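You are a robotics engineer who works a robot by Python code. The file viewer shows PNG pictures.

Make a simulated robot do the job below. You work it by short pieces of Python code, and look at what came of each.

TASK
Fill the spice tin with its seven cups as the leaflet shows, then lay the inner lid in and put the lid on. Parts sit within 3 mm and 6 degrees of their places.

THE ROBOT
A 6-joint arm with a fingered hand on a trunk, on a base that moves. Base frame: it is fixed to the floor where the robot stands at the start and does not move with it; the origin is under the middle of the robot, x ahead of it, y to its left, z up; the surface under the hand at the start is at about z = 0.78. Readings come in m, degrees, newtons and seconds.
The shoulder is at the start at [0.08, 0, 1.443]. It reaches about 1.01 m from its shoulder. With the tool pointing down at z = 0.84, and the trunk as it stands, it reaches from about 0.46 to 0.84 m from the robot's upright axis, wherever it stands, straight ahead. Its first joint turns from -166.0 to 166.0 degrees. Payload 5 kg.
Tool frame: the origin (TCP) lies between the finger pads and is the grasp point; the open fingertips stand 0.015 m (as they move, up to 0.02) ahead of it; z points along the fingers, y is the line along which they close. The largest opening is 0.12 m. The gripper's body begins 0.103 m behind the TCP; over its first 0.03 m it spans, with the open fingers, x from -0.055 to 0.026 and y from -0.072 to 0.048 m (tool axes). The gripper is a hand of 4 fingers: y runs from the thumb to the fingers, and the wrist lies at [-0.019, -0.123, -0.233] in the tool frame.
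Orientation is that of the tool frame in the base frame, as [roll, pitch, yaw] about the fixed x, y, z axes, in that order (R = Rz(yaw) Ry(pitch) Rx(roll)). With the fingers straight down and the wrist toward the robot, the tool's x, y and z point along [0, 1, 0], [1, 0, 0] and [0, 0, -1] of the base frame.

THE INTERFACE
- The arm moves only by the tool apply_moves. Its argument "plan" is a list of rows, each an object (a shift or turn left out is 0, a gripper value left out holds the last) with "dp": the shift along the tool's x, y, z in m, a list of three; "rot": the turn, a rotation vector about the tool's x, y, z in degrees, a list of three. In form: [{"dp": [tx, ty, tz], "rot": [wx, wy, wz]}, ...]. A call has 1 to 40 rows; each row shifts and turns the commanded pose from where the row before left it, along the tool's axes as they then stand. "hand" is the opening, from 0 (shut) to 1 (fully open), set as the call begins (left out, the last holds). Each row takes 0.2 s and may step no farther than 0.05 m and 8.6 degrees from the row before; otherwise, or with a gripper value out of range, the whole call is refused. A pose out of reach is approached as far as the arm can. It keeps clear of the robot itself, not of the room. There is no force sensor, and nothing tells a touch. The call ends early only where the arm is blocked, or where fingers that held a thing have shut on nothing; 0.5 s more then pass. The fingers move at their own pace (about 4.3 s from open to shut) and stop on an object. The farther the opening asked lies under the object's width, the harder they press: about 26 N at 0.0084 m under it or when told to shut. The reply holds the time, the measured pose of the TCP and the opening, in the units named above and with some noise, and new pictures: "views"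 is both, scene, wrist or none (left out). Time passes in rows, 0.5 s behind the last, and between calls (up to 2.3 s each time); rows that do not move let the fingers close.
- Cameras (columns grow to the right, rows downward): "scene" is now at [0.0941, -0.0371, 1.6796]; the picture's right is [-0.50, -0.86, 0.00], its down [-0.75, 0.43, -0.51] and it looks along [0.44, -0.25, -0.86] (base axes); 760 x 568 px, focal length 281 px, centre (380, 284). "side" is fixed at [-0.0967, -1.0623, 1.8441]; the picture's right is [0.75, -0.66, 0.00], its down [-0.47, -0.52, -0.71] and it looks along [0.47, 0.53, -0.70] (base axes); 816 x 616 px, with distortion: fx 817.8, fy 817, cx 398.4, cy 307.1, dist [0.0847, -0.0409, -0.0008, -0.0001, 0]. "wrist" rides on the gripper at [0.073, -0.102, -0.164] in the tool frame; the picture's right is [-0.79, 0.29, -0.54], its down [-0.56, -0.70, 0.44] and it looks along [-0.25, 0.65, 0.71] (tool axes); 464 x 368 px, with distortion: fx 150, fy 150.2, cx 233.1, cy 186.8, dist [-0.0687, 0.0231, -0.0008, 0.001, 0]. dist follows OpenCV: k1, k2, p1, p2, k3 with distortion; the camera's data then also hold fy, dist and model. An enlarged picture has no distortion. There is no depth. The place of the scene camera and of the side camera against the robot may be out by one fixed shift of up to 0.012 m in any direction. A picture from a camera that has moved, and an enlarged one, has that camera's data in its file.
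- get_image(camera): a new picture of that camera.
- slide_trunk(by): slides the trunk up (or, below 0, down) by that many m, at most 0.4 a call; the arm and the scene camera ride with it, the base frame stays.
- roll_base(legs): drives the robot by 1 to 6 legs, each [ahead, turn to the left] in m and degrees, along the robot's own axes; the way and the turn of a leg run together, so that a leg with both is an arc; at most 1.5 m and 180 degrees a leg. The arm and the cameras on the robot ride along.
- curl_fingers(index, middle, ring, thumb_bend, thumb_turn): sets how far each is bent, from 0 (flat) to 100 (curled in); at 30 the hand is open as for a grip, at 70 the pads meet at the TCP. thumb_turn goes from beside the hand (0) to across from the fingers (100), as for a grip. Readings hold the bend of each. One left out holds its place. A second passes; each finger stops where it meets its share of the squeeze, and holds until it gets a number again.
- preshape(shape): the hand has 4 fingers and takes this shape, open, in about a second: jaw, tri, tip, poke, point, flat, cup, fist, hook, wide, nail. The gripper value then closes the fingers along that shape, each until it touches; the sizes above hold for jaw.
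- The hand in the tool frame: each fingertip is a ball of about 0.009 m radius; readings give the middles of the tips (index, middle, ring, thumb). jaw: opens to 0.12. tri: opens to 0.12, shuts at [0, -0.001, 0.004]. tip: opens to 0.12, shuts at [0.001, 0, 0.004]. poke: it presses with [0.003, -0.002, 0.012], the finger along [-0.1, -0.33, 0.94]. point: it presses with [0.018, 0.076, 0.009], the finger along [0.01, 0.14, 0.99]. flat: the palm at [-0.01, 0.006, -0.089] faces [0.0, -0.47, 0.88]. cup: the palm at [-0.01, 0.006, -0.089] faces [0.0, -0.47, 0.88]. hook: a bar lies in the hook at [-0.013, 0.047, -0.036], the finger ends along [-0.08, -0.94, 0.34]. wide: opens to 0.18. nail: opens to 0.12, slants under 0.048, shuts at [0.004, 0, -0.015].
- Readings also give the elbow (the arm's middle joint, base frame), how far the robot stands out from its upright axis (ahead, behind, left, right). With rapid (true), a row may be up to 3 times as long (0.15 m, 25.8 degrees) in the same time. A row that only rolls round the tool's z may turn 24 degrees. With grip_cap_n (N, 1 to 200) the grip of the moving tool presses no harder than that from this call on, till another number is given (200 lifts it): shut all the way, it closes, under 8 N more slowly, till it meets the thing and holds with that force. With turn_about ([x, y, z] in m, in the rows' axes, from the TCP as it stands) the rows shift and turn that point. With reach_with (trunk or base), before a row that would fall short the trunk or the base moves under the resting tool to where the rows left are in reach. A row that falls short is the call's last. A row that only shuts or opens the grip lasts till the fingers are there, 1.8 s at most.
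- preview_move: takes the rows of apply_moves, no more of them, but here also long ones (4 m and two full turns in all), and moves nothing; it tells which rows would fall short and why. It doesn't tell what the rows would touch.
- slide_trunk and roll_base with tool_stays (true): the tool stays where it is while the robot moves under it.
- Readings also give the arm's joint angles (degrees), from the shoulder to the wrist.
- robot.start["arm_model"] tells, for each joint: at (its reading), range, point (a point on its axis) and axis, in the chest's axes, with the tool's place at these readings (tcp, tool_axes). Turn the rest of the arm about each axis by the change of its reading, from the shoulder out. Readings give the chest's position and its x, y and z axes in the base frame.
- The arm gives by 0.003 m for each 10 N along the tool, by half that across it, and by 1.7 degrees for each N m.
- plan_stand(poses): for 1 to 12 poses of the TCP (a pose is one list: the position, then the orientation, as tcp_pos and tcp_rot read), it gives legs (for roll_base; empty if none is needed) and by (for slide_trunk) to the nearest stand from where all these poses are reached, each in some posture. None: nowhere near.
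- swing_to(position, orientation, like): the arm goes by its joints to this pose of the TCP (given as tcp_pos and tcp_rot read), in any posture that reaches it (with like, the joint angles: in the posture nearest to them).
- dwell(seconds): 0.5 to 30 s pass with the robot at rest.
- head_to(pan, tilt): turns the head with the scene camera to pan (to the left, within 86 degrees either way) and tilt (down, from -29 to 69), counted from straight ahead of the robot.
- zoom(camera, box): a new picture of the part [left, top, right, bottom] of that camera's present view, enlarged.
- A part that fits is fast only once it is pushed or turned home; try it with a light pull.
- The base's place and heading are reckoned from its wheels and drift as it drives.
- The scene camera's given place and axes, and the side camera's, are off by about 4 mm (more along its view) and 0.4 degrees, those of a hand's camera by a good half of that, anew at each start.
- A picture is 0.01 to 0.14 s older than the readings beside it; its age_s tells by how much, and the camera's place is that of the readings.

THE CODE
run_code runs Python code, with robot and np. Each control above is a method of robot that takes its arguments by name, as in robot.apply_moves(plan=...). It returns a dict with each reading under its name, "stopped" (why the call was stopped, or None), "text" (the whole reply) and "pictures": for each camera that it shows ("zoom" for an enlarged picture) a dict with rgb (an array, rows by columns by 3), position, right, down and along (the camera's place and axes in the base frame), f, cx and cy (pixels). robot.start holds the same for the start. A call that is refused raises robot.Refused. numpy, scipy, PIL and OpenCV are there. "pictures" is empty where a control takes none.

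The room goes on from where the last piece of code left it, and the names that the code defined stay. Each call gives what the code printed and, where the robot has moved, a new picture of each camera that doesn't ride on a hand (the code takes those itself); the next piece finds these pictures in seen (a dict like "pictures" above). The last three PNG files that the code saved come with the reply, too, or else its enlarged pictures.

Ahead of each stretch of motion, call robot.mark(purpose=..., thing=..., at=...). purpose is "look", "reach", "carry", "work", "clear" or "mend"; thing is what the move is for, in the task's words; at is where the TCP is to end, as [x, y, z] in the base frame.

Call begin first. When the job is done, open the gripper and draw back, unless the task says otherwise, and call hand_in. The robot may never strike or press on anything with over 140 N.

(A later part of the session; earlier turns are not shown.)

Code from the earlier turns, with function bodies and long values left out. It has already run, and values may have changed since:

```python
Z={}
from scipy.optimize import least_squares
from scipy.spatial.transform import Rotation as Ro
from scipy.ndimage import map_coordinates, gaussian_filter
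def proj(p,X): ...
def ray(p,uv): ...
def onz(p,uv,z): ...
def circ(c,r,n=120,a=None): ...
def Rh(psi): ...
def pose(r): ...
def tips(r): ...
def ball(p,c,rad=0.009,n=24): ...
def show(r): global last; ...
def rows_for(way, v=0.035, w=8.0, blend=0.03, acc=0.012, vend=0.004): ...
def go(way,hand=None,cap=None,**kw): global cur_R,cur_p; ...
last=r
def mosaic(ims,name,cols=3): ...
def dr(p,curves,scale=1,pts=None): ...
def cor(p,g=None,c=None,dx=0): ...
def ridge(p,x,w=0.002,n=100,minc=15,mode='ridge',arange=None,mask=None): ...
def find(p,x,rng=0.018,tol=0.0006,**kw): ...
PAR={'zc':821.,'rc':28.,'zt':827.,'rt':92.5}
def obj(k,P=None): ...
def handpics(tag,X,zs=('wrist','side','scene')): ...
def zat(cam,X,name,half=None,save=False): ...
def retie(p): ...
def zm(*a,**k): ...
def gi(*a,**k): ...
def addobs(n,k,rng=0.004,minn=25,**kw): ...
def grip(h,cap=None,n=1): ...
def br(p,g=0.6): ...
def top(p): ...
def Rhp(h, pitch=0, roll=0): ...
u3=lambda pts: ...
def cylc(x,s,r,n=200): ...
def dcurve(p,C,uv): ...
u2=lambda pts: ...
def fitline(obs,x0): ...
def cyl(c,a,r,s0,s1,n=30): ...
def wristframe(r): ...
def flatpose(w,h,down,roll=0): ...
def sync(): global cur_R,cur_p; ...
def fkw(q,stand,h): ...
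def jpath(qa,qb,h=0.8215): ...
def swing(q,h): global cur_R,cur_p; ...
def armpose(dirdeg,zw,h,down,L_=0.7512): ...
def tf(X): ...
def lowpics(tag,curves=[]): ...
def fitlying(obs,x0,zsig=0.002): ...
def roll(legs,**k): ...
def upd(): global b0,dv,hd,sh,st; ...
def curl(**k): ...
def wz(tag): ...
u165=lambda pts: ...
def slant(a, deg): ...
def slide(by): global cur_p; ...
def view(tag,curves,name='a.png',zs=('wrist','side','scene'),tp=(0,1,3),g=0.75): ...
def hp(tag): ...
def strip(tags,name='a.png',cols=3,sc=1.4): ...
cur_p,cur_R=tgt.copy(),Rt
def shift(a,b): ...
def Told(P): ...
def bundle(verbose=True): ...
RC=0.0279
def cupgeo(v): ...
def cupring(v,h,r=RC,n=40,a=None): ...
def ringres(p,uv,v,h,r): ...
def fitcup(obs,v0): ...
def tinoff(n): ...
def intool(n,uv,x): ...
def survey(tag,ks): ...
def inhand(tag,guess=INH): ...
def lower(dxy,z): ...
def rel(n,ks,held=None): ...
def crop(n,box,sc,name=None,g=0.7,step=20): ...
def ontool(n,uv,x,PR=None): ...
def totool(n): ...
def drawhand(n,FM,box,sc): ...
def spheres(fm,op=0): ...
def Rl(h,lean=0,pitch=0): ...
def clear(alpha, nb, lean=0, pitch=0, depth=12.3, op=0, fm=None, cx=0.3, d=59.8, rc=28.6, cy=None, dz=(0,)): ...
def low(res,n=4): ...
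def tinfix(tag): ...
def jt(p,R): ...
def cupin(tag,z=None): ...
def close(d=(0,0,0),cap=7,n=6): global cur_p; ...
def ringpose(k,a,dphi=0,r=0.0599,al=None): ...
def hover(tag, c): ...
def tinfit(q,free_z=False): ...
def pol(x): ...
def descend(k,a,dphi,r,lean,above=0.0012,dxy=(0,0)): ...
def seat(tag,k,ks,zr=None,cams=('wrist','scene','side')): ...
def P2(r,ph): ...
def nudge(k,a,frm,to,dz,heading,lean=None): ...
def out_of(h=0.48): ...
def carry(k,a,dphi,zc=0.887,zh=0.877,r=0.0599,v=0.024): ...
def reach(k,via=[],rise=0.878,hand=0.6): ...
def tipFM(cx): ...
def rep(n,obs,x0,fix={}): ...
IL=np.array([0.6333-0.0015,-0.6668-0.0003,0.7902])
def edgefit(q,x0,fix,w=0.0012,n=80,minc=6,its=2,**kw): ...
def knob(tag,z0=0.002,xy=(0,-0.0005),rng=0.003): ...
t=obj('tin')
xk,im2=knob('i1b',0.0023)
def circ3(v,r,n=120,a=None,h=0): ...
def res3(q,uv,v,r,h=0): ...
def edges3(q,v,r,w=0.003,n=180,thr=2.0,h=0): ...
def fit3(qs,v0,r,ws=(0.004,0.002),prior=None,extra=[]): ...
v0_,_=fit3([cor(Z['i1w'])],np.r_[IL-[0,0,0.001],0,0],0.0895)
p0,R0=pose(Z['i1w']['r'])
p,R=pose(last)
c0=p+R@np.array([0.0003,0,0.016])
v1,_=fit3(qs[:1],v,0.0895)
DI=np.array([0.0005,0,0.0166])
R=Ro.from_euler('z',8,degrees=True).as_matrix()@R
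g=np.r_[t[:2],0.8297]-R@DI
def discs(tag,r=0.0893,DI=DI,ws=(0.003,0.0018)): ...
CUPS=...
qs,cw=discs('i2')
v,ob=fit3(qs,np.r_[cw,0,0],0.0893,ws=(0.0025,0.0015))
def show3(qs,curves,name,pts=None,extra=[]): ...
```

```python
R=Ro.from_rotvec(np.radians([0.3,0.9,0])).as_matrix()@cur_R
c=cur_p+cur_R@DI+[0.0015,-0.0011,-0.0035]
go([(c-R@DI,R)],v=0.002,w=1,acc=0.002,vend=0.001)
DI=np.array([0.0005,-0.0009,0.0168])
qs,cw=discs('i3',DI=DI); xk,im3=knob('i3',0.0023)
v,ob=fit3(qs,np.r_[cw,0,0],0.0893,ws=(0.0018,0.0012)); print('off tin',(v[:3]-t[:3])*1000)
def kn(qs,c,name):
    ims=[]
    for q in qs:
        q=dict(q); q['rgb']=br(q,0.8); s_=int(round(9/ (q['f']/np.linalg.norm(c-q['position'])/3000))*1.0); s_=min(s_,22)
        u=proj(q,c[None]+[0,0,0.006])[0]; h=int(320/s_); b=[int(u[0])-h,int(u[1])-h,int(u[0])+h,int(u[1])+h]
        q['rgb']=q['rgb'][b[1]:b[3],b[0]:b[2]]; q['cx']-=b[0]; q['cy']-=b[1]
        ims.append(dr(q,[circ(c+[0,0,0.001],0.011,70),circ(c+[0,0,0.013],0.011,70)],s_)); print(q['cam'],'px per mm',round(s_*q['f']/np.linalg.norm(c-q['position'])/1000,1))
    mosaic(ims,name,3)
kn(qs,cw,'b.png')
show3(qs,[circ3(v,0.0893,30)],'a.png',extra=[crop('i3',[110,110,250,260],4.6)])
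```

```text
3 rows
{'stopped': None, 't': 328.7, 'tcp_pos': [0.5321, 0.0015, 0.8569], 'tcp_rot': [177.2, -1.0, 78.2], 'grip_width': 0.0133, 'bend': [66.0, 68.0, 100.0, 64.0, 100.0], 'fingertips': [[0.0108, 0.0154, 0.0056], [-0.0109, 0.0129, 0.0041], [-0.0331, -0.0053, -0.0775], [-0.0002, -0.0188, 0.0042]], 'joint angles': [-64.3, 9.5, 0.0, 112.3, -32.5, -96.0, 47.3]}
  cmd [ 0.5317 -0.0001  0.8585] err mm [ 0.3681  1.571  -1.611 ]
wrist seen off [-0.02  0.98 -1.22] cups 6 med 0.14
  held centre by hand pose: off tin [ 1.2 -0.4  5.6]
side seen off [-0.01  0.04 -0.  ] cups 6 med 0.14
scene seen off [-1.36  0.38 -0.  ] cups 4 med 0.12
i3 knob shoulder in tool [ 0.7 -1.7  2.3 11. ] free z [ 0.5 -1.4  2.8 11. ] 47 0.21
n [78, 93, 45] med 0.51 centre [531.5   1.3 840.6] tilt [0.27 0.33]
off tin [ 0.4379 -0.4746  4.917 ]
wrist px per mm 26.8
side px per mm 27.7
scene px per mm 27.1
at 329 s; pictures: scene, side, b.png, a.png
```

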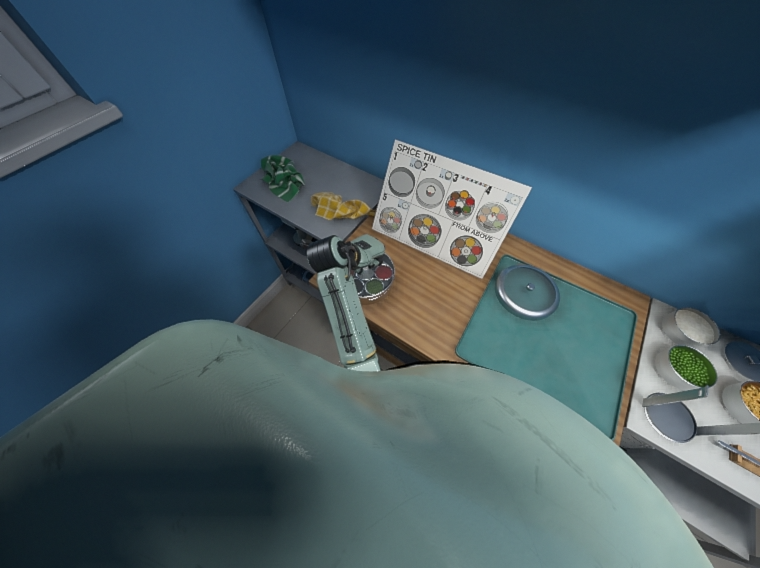

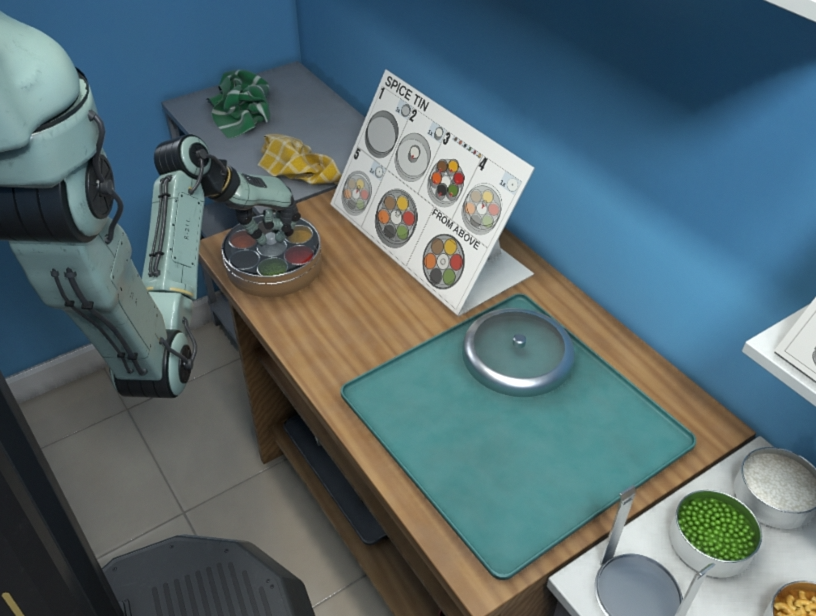

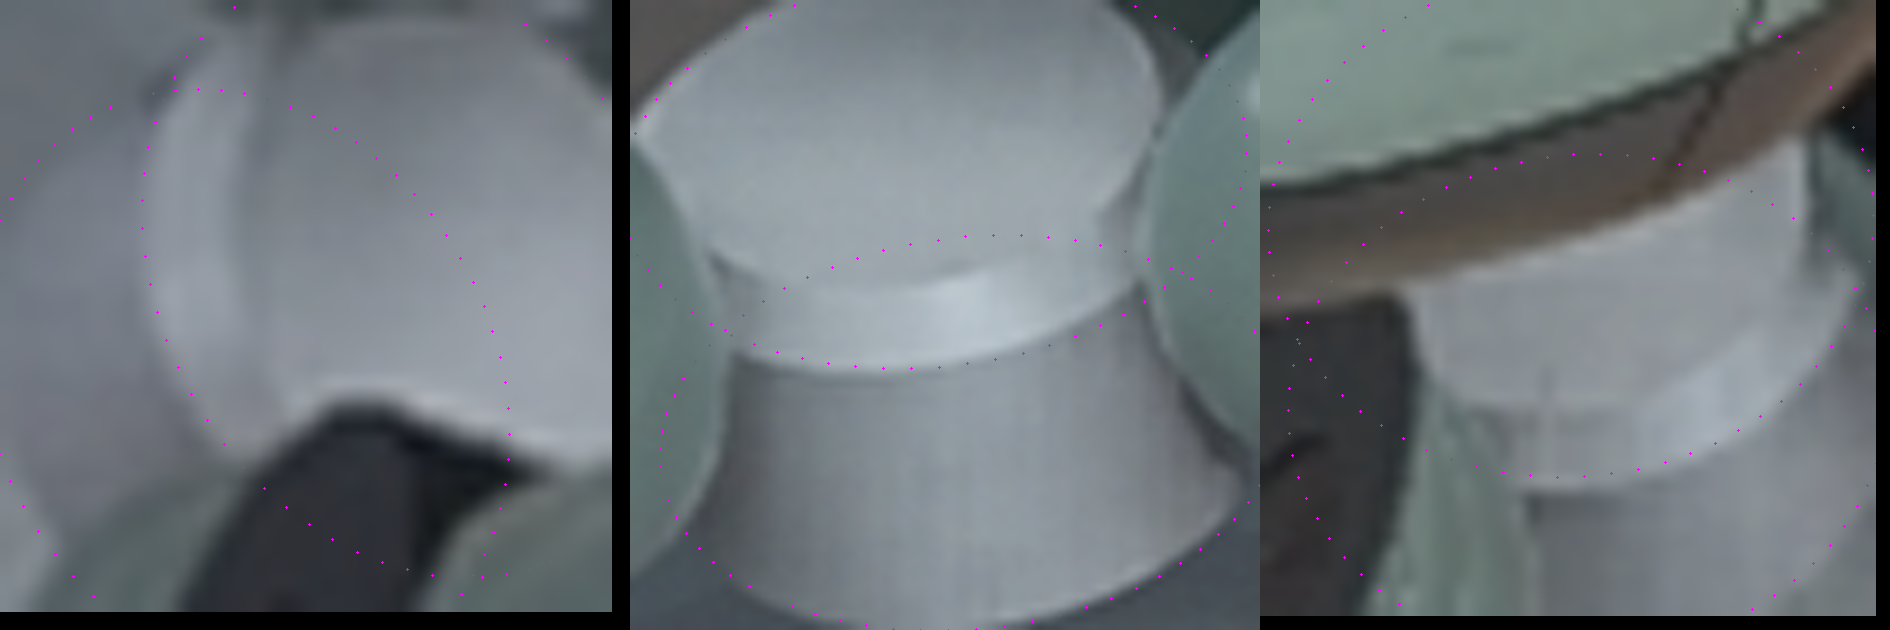

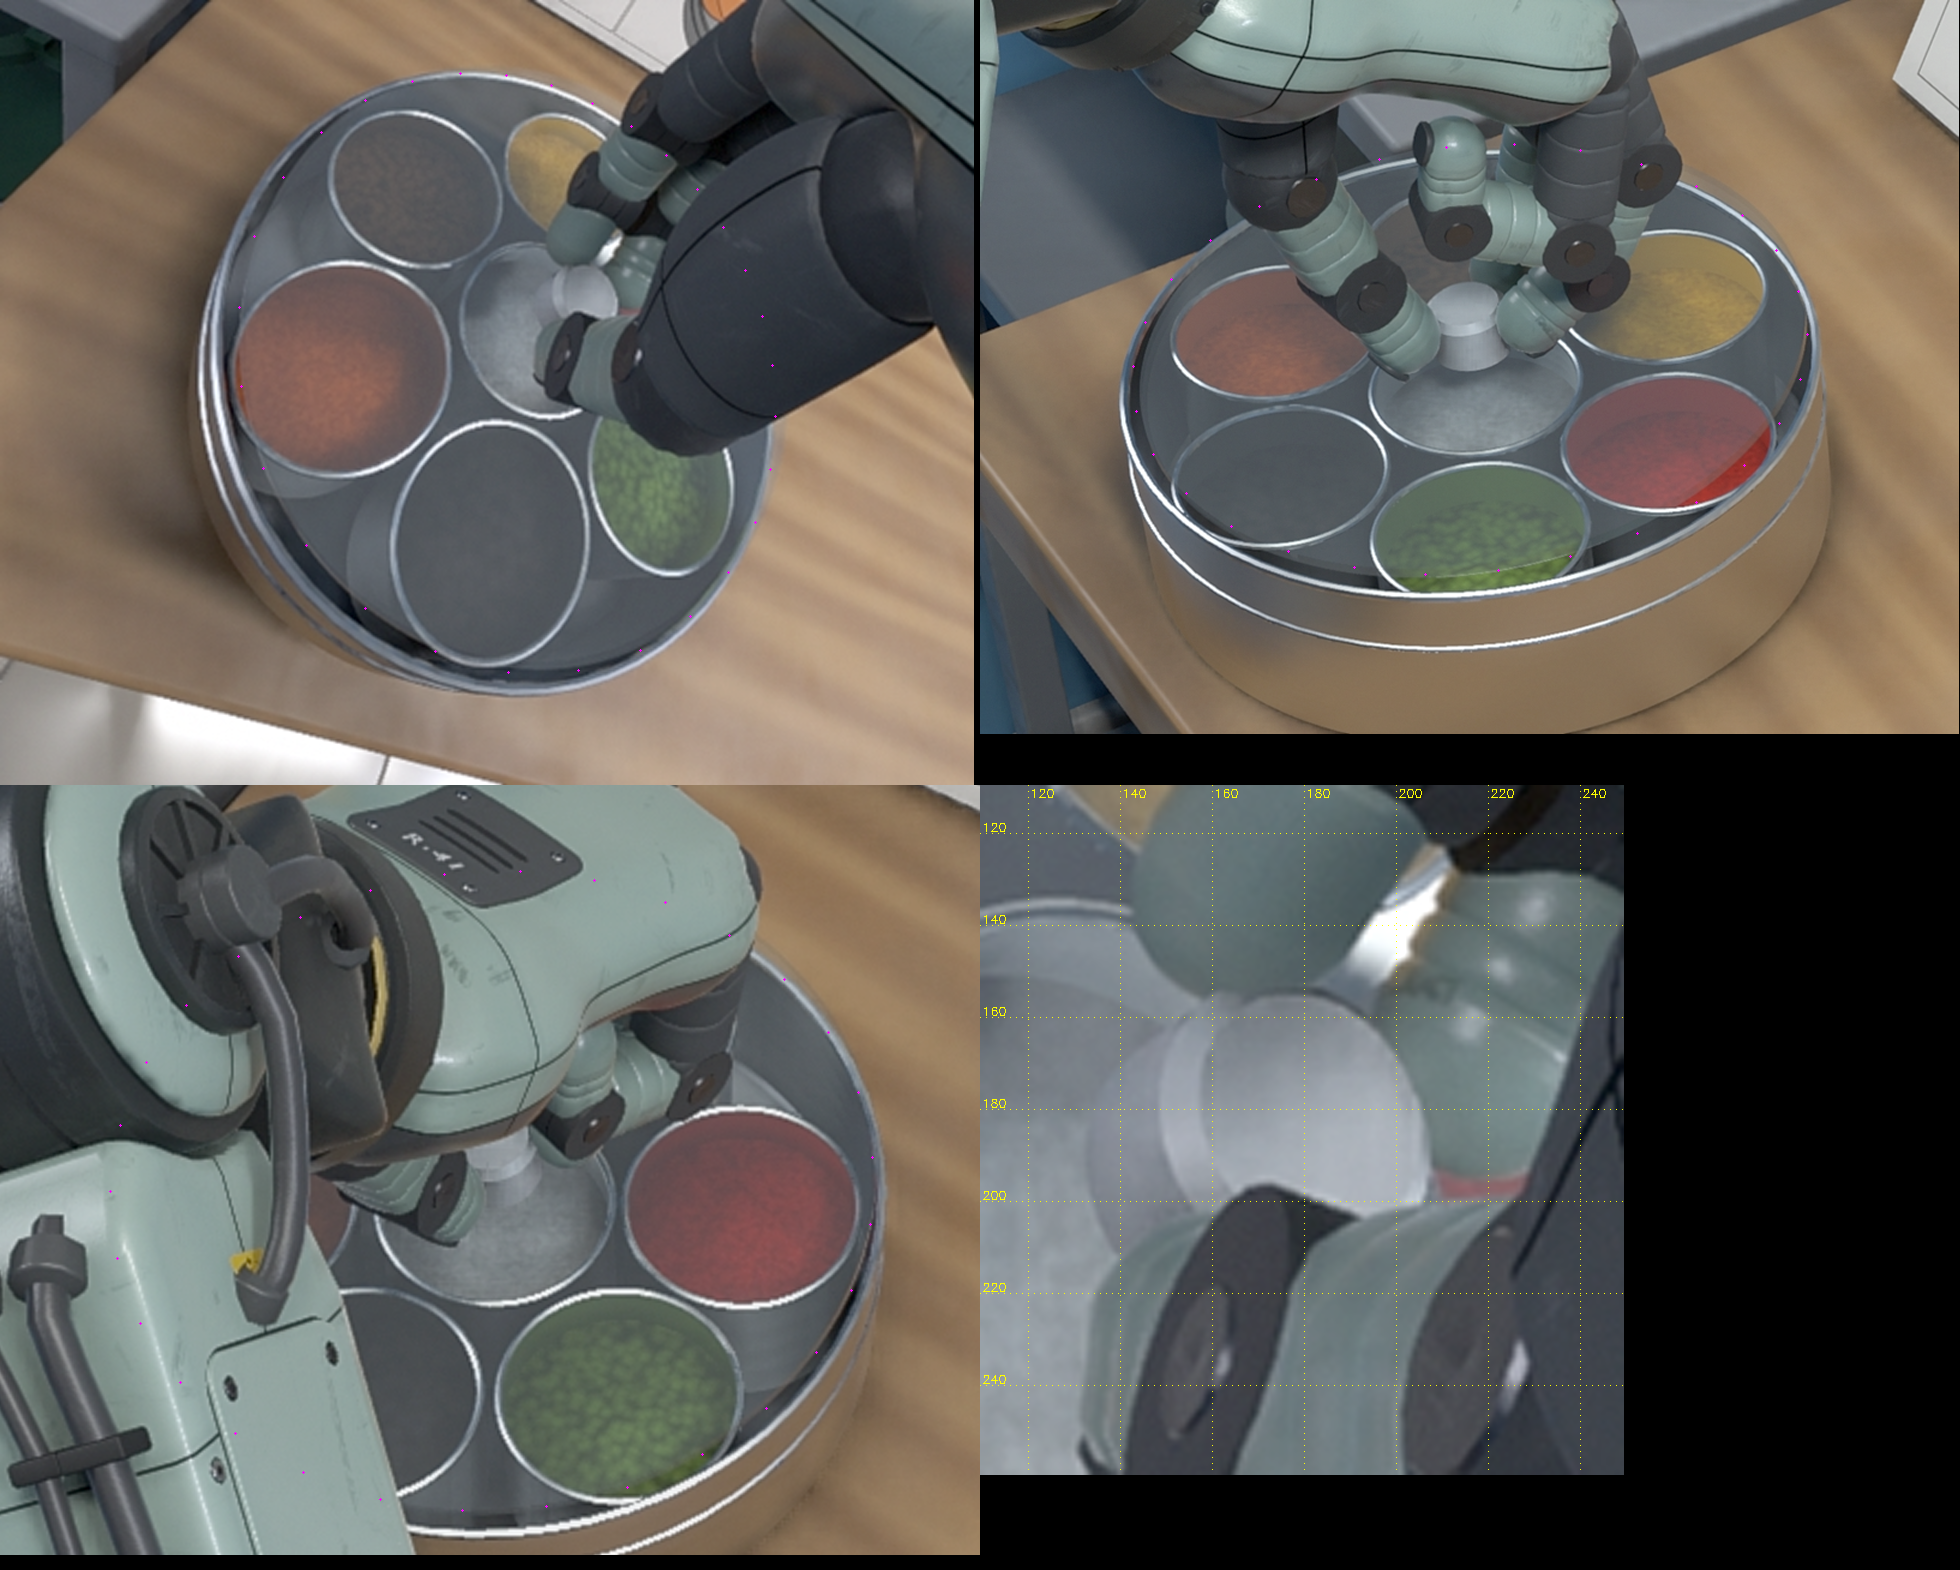

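```python
go([(cur_p+[-0.0009,0.0006,-0.0015],cur_R),(cur_p+[-0.0009,0.0006,-0.0103],cur_R)],v=0.003,blend=0.0008,acc=0.002,vend=0.0008)
qs,cw=discs('i4',DI=DI); xk,im3=knob('i4',0.0023)
v,ob=fit3(qs,np.r_[cw,0,0],0.0893,ws=(0.0018,0.0012)); print('off tin',(v[:3]-t[:3])*1000)
kn(qs,cw,'b.png')
show3(qs,[circ(cw,0.0893,30)],'a.png',extra=[crop('i4',[110,110,250,260],4.6)])
```

```text
6 rows
{'stopped': None, 't': 330.0, 'tcp_pos': [0.5325, 0.0002, 0.8483], 'tcp_rot': [177.2, -1.1, 78.2], 'grip_width': 0.0129, 'bend': [66.0, 67.0, 100.0, 64.0, 100.0], 'fingertips': [[0.0108, 0.0154, 0.0056], [-0.0113, 0.0127, 0.0047], [-0.0331, -0.0053, -0.0775], [-0.0001, -0.0189, 0.0029]], 'joint angles': [-64.3, 8.9, 0.0, 111.4, -32.3, -94.6, 48.1]}
  cmd [0.5308 0.0005 0.8482] err mm [ 1.6681 -0.329   0.089 ]
wrist seen off [ 0.36 -0.13 -0.42] cups 6 med 0.18
  held centre by hand pose: off tin [ 1.2 -0.6 -3.8]
side seen off [-0.12  0.08 -0.  ] cups 6 med 0.14
scene seen off [-1.51  0.36 -0.  ] cups 4 med 0.12
i4 knob shoulder in tool [ 0.8 -1.4  2.3 11. ] free z [-0.1  0.1  4.7 11. ] 51 0.29
n [66, 117, 83] med 0.27 centre [531.8   0.5 833.3] tilt [-0.03 -0.76]
off tin [ 0.8155 -1.2396 -2.3361]
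wrist px per mm 26.4
side px per mm 27.6
scene px per mm 26.8
at 330 s; pictures: scene, side, b.png, a.png
```

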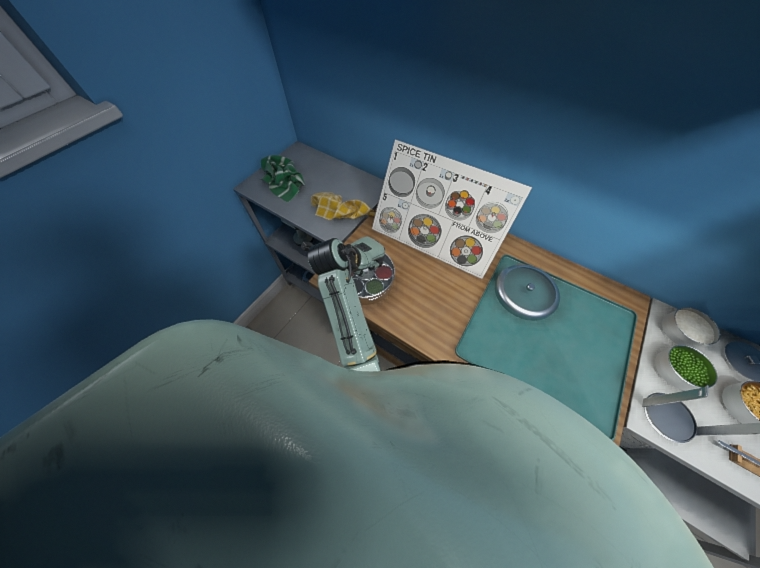

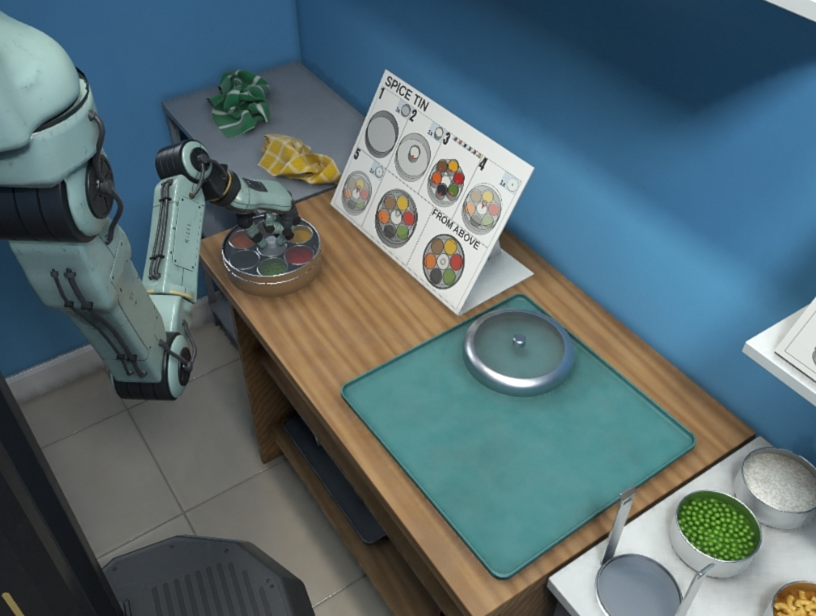

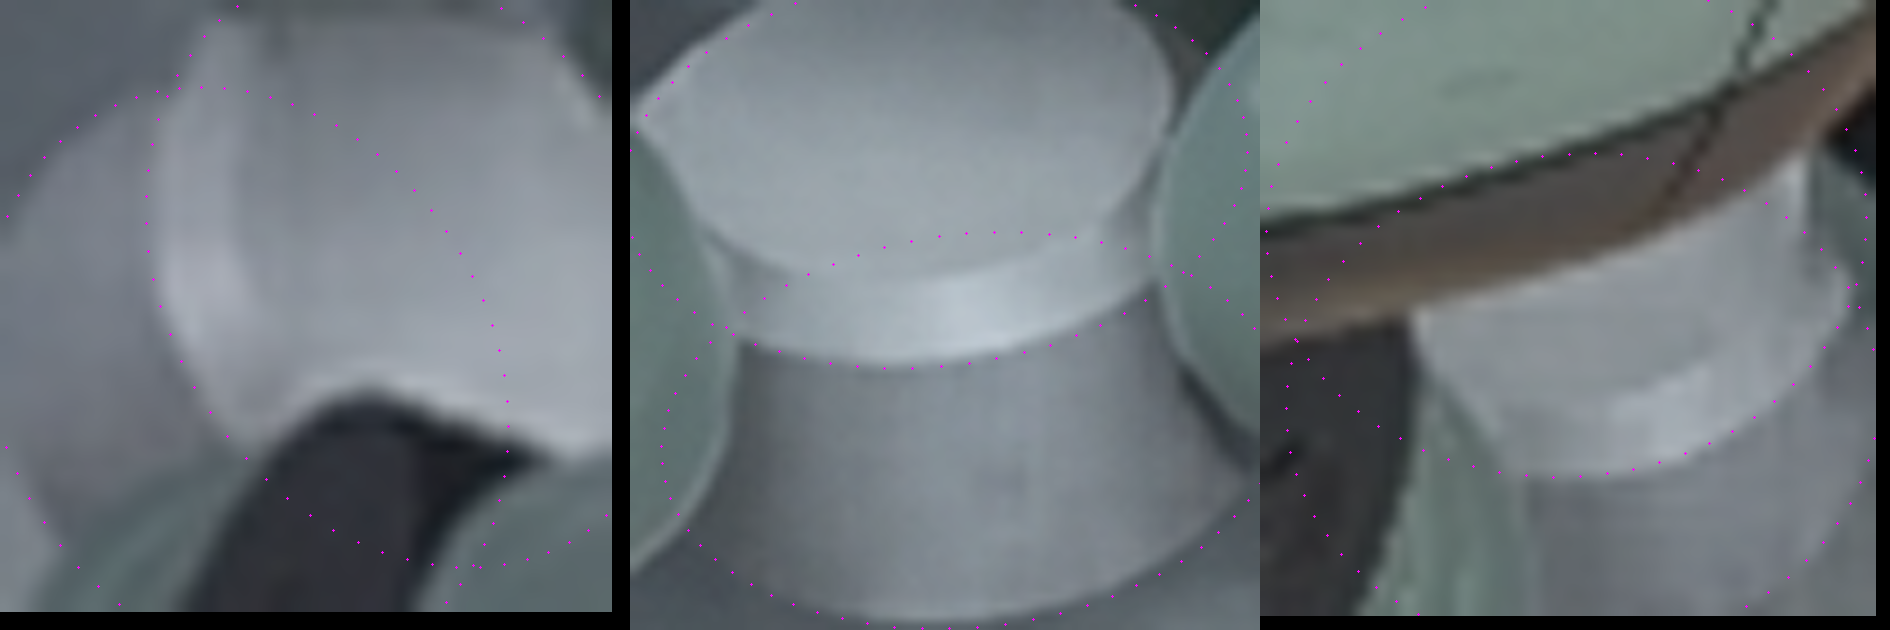

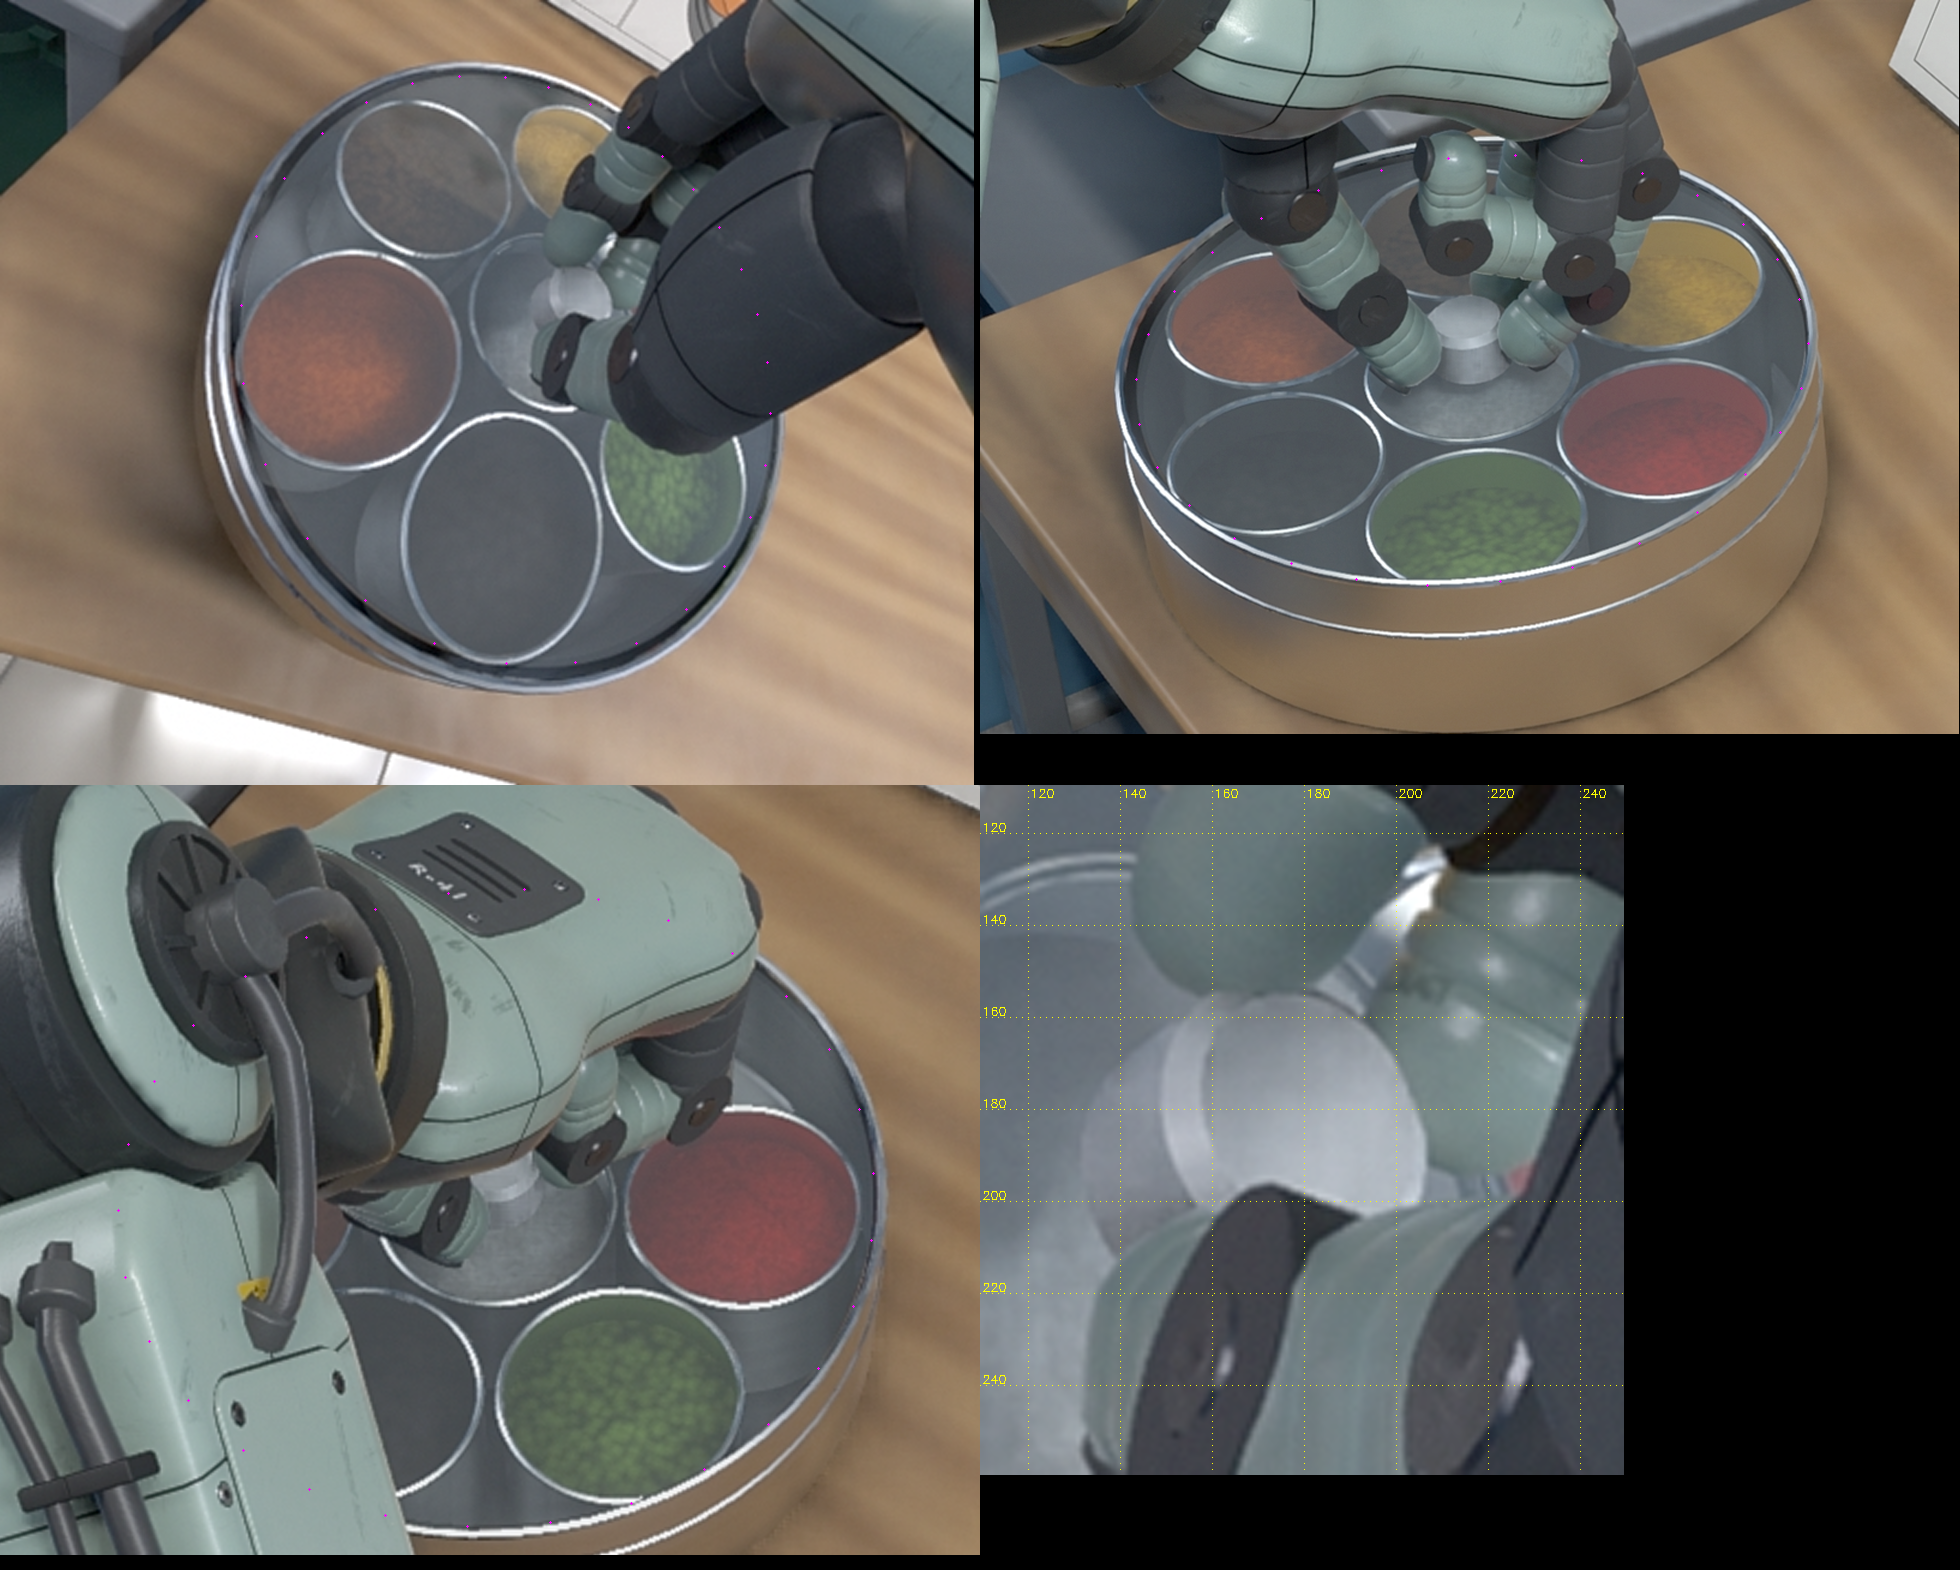

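```python
import inspect
p1=cur_p+np.array([-0.0009,0.0005,-0.0005]); p2=p1+np.array([0,0,-0.0015])
robot.mark(purpose='carry',thing='inner lid',at=p2.tolist())
go([(p1,cur_R),(p2,cur_R)],v=0.0012,acc=0.001)
qs,cw=discs('il9')
t=obj('tin')
v,ob=fit3(qs,np.r_[t[:2],t[2]-0.0045,0,0],0.0893,ws=(0.0018,0.0012))
print((v[:3]-t[:3])*1000)
kn(qs,np.r_[t[:2],t[2]-0.0054],'a.png')
show3(qs,[circ(np.r_[t[:2],t[2]-0.0044],0.0893,50)],'b.png')
```

```text
3 rows
{'stopped': None, 't': 331.1, 'tcp_pos': [0.5313, 0.0008, 0.8473], 'tcp_rot': [177.7, -1.2, 78.3], 'grip_width': 0.0131, 'bend': [66.0, 67.0, 100.0, 64.0, 100.0], 'fingertips': [[0.0108, 0.0154, 0.0056], [-0.0112, 0.0144, 0.0041], [-0.0331, -0.0053, -0.0775], [-0.0002, -0.019, 0.0027]], 'joint angles': [-64.1, 9.0, 0.0, 111.2, -31.9, -95.0, 48.0]}
  cmd [0.5299 0.001  0.8462] err mm [ 1.3681 -0.229   1.089 ]
wrist seen off [-0.2   0.44 -1.09] cups 6 med 0.18
  held centre by hand pose: off tin [ 1.3 -0.7 -3.9]
side seen off [-0.25 -0.04  0.  ] cups 7 med 0.18
scene seen off [-1.64  0.33  0.  ] cups 4 med 0.14
n [53, 121, 81] med 0.27 centre [531.4   0.8 832.8] tilt [-0.14 -0.2 ]
[ 0.3804 -0.9738 -2.9015]
wrist px per mm 26.4
side px per mm 27.6
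scene px per mm 26.8
at 331 s; pictures: scene, side, a.png, b.png
```

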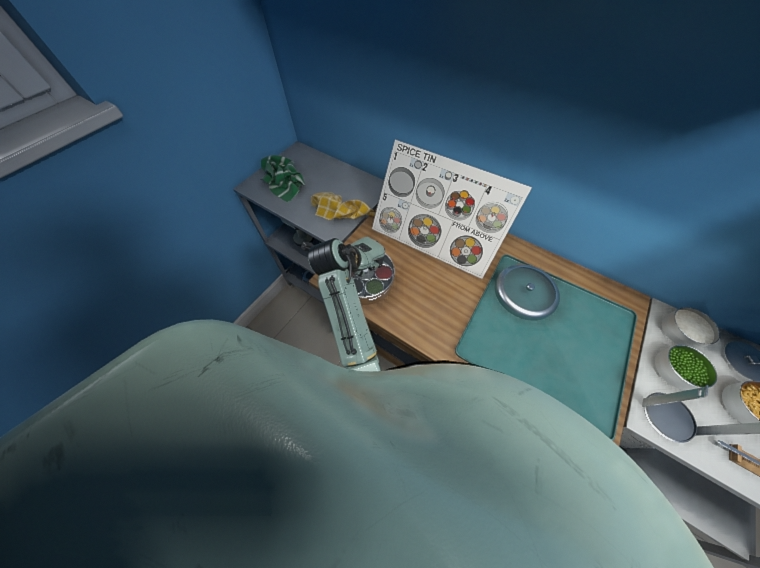

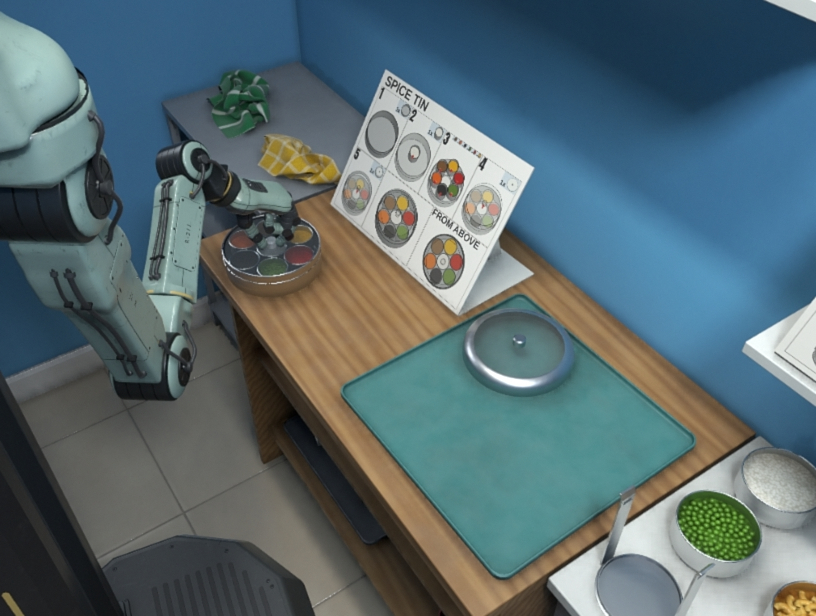

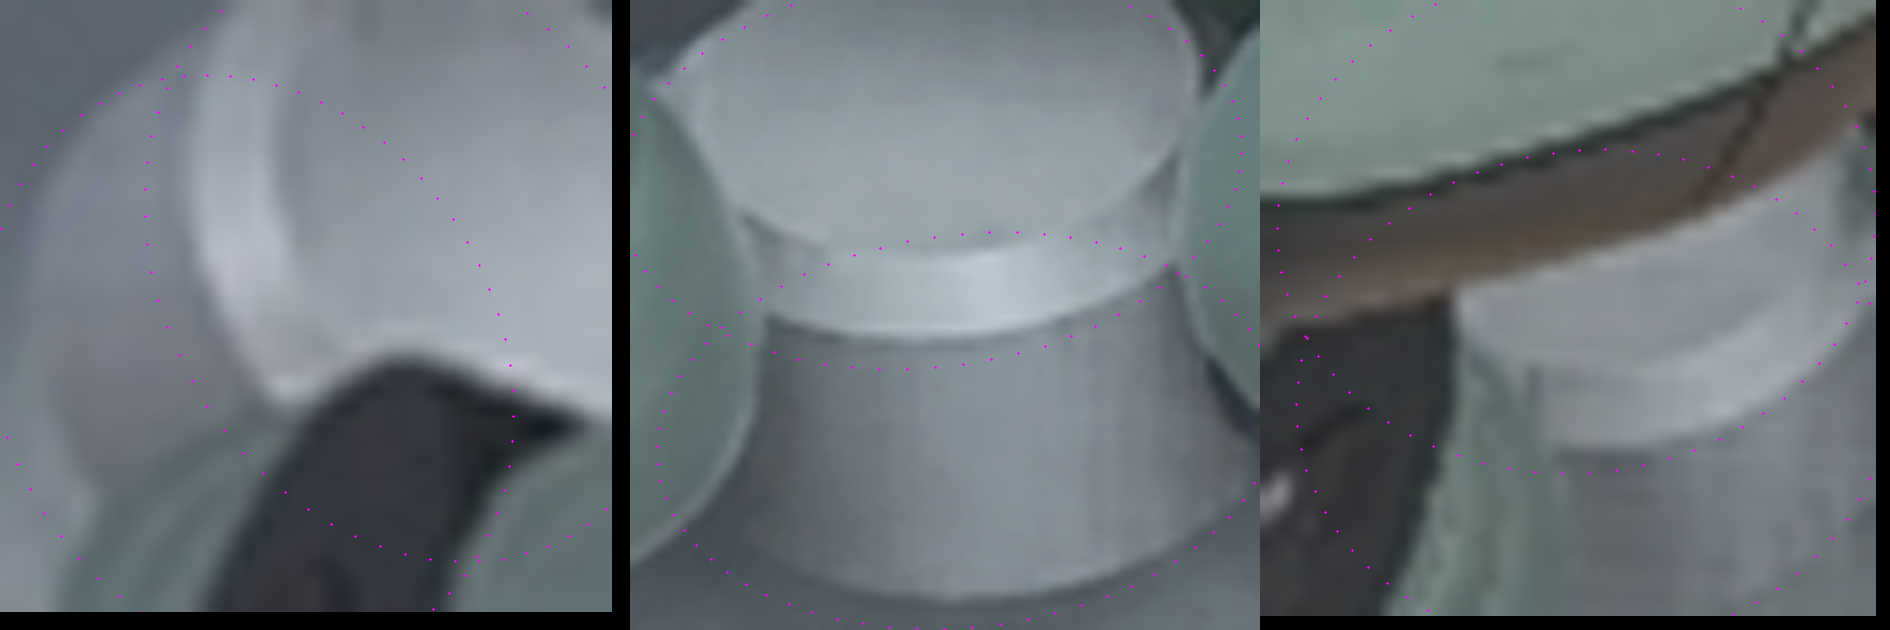

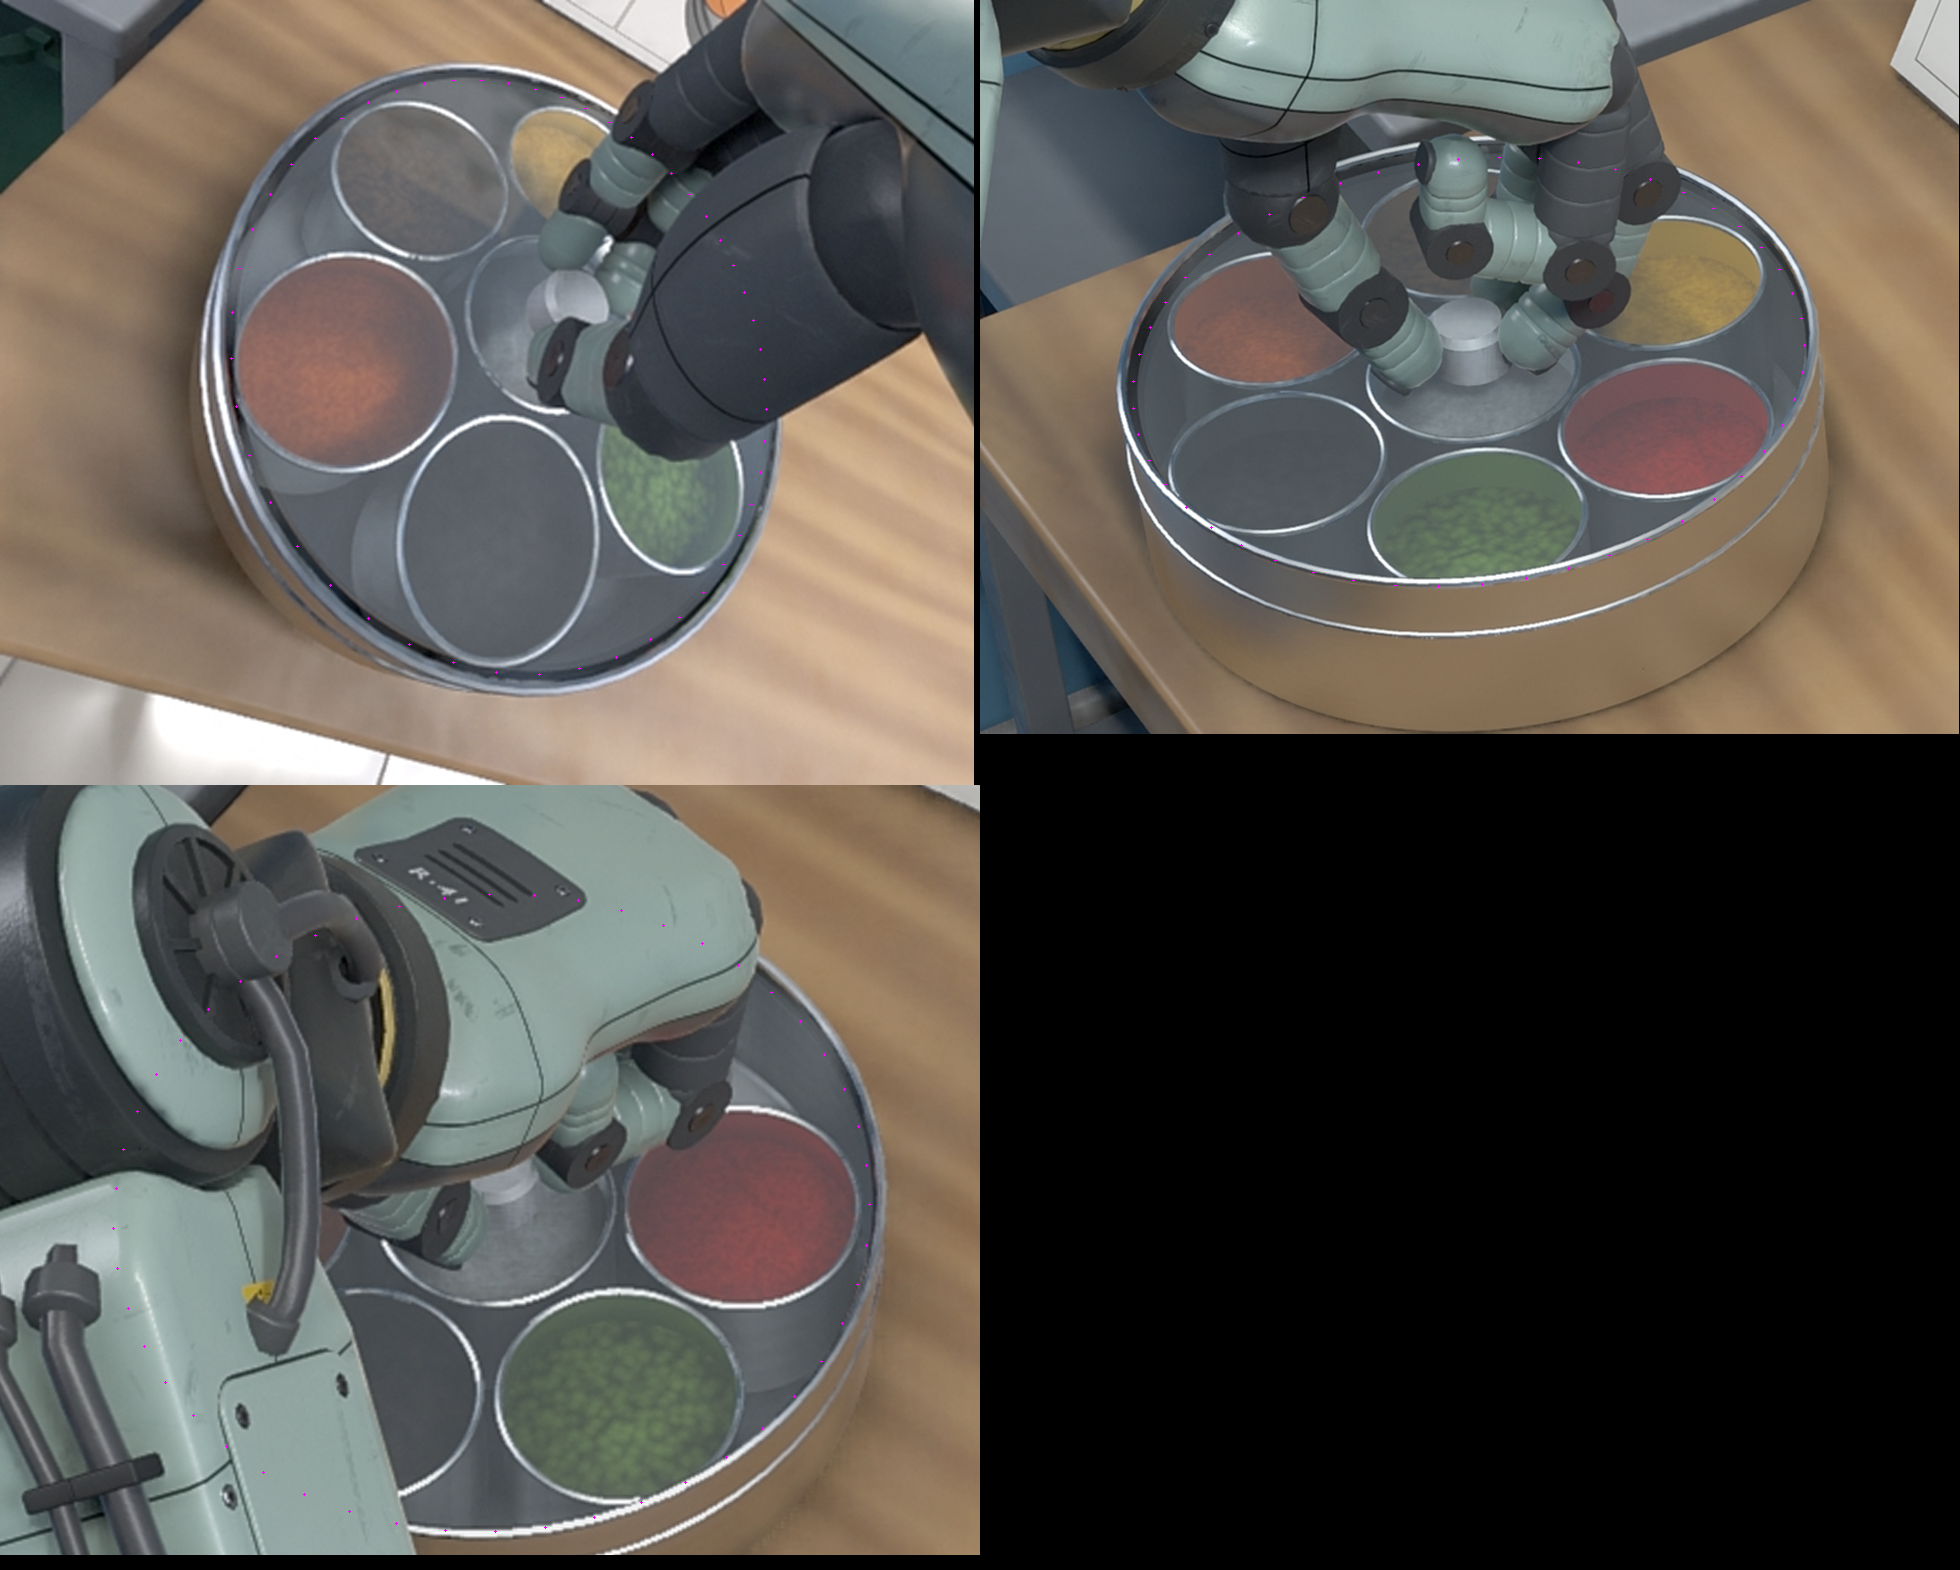

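```python
print([k for k in Z if k[:2]=='il' or k.endswith('_wrist')][-30:])
print(PAR)
rs=[robot.get_image(camera='wrist') for i in range(12)]
print(rs[0].keys())
try: print(np.mean([r['tcp_pos'] for r in rs],0),np.mean([r['tcp_rot'] for r in rs],0))
except Exception as e: print(e)
```

```text
['h6t_wrist', 'h7_wrist', 'h7t_wrist', 'h8_wrist', 'h8t_wrist', 'k3_wrist', 'k4_wrist', 'k5_wrist', 'o3_wrist', 'o4_wrist', 'o5_wrist', 'b3_wrist', 'b4_wrist', 'r3_wrist', 'r4_wrist', 'r5_wrist', 'y3_wrist', 'y4_wrist', 'y5_wrist', 'y6_wrist', 'il_side', 'il_scene', 'i1b_wrist', 'i1c_wrist', 'i2_wrist', 'i3_wrist', 'i4_wrist', 'il9_wrist', 'il9_side', 'il9_scene']
{'zc': np.float64(829.8455049024466), 'rc': np.float64(27.874578889316304), 'zt': np.float64(835.680841941557), 'rt': np.float64(92.17366019357792), 'whitex': np.float64(567.1278635191778), 'whitey': np.float64(-509.3293872596274), 'greenx': np.float64(468.2148442867891), 'greeny': np.float64(-398.6300509541224), 'blackx': np.float64(565.0693816441337), 'blacky': np.float64(-417.1596597027236), 'yellowx': np.float64(477.61546859033245), 'yellowy': np.float64(-504.6807647023378), 'orangex': np.float64(474.47480325885215), 'orangey': np.float64(-597.2411654372263), 'brownx': np.float64(436.69986393226253), 'browny': np.float64(-697.1192575782688), 'redx': np.float64(764.1399365678113), 'redy': np.float64(-687.4871935180523), 'tinx': np.float64(531.0215863320257), 'tiny': np.float64(1.7378083302276597), 'dx': np.float64(2.781379280414192), 'dy': np.float64(-0.41784097070100595), 'dyaw': np.float64(-0.03238986170014316), 'zs': np.float64(828.680841941557)}
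dict_keys(['stopped', 'text', 'taken', 'pictures'])
'tcp_pos'
at 331 s; pictures: none, as the robot has not moved
```

```python
def regq(n):
    t=obj('tin'); q=cor(Z[n]); cam=q['cam']; ob=[]
    for k,(rr,ph) in CUPS.items():
        x0=np.r_[t[:2]+P2(rr,ph)[:2],PAR['zs']/1000,RC]; x,uv=find(q,x0,rng=0.003,w=0.0014,minc=6)
        if len(uv)>25: ob.append((x0,uv))
    def res(o):
        q2=dict(q); q2['position']=q['position']+o/1000
        return np.r_[np.concatenate([(np.linalg.norm(onz(q2,uv,x0[2])[:,:2]-x0[:2],axis=1)-x0[3])*1000 for x0,uv in ob]),o[2]*(0.1 if cam=='wrist' else 100)]
    s=least_squares(res,np.zeros(3),loss='cauchy',f_scale=0.4); print(n,'seen off',(-s.x).round(2)); return cor(Z[n],dx=s.x/1000)
qs4=[regq('i4_'+c) for c in('wrist','side','scene')]
kn(qs4,np.r_[t[:2],t[2]-0.0054],'a.png')
kn(qs,np.r_[t[:2]+[0.0005,-0.0003],t[2]-0.0042],'b.png')
print(pose(Z['i4_wrist']['r'])[0],pose(Z['il9_wrist']['r'])[0], qs4[0]['position']-qs[0]['position'])
```

```text
i4_wrist seen off [ 0.36 -0.13 -0.42]
i4_side seen off [-0.12  0.08 -0.  ]
i4_scene seen off [-1.51  0.36 -0.  ]
wrist px per mm 26.3
side px per mm 27.6
scene px per mm 26.8
wrist px per mm 26.5
side px per mm 27.6
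scene px per mm 26.8
[0.5325 0.0002 0.8483] [0.5313 0.0008 0.8473] [-0.0005  0.0007 -0.0007]
at 331 s; pictures: a.png, b.png
```

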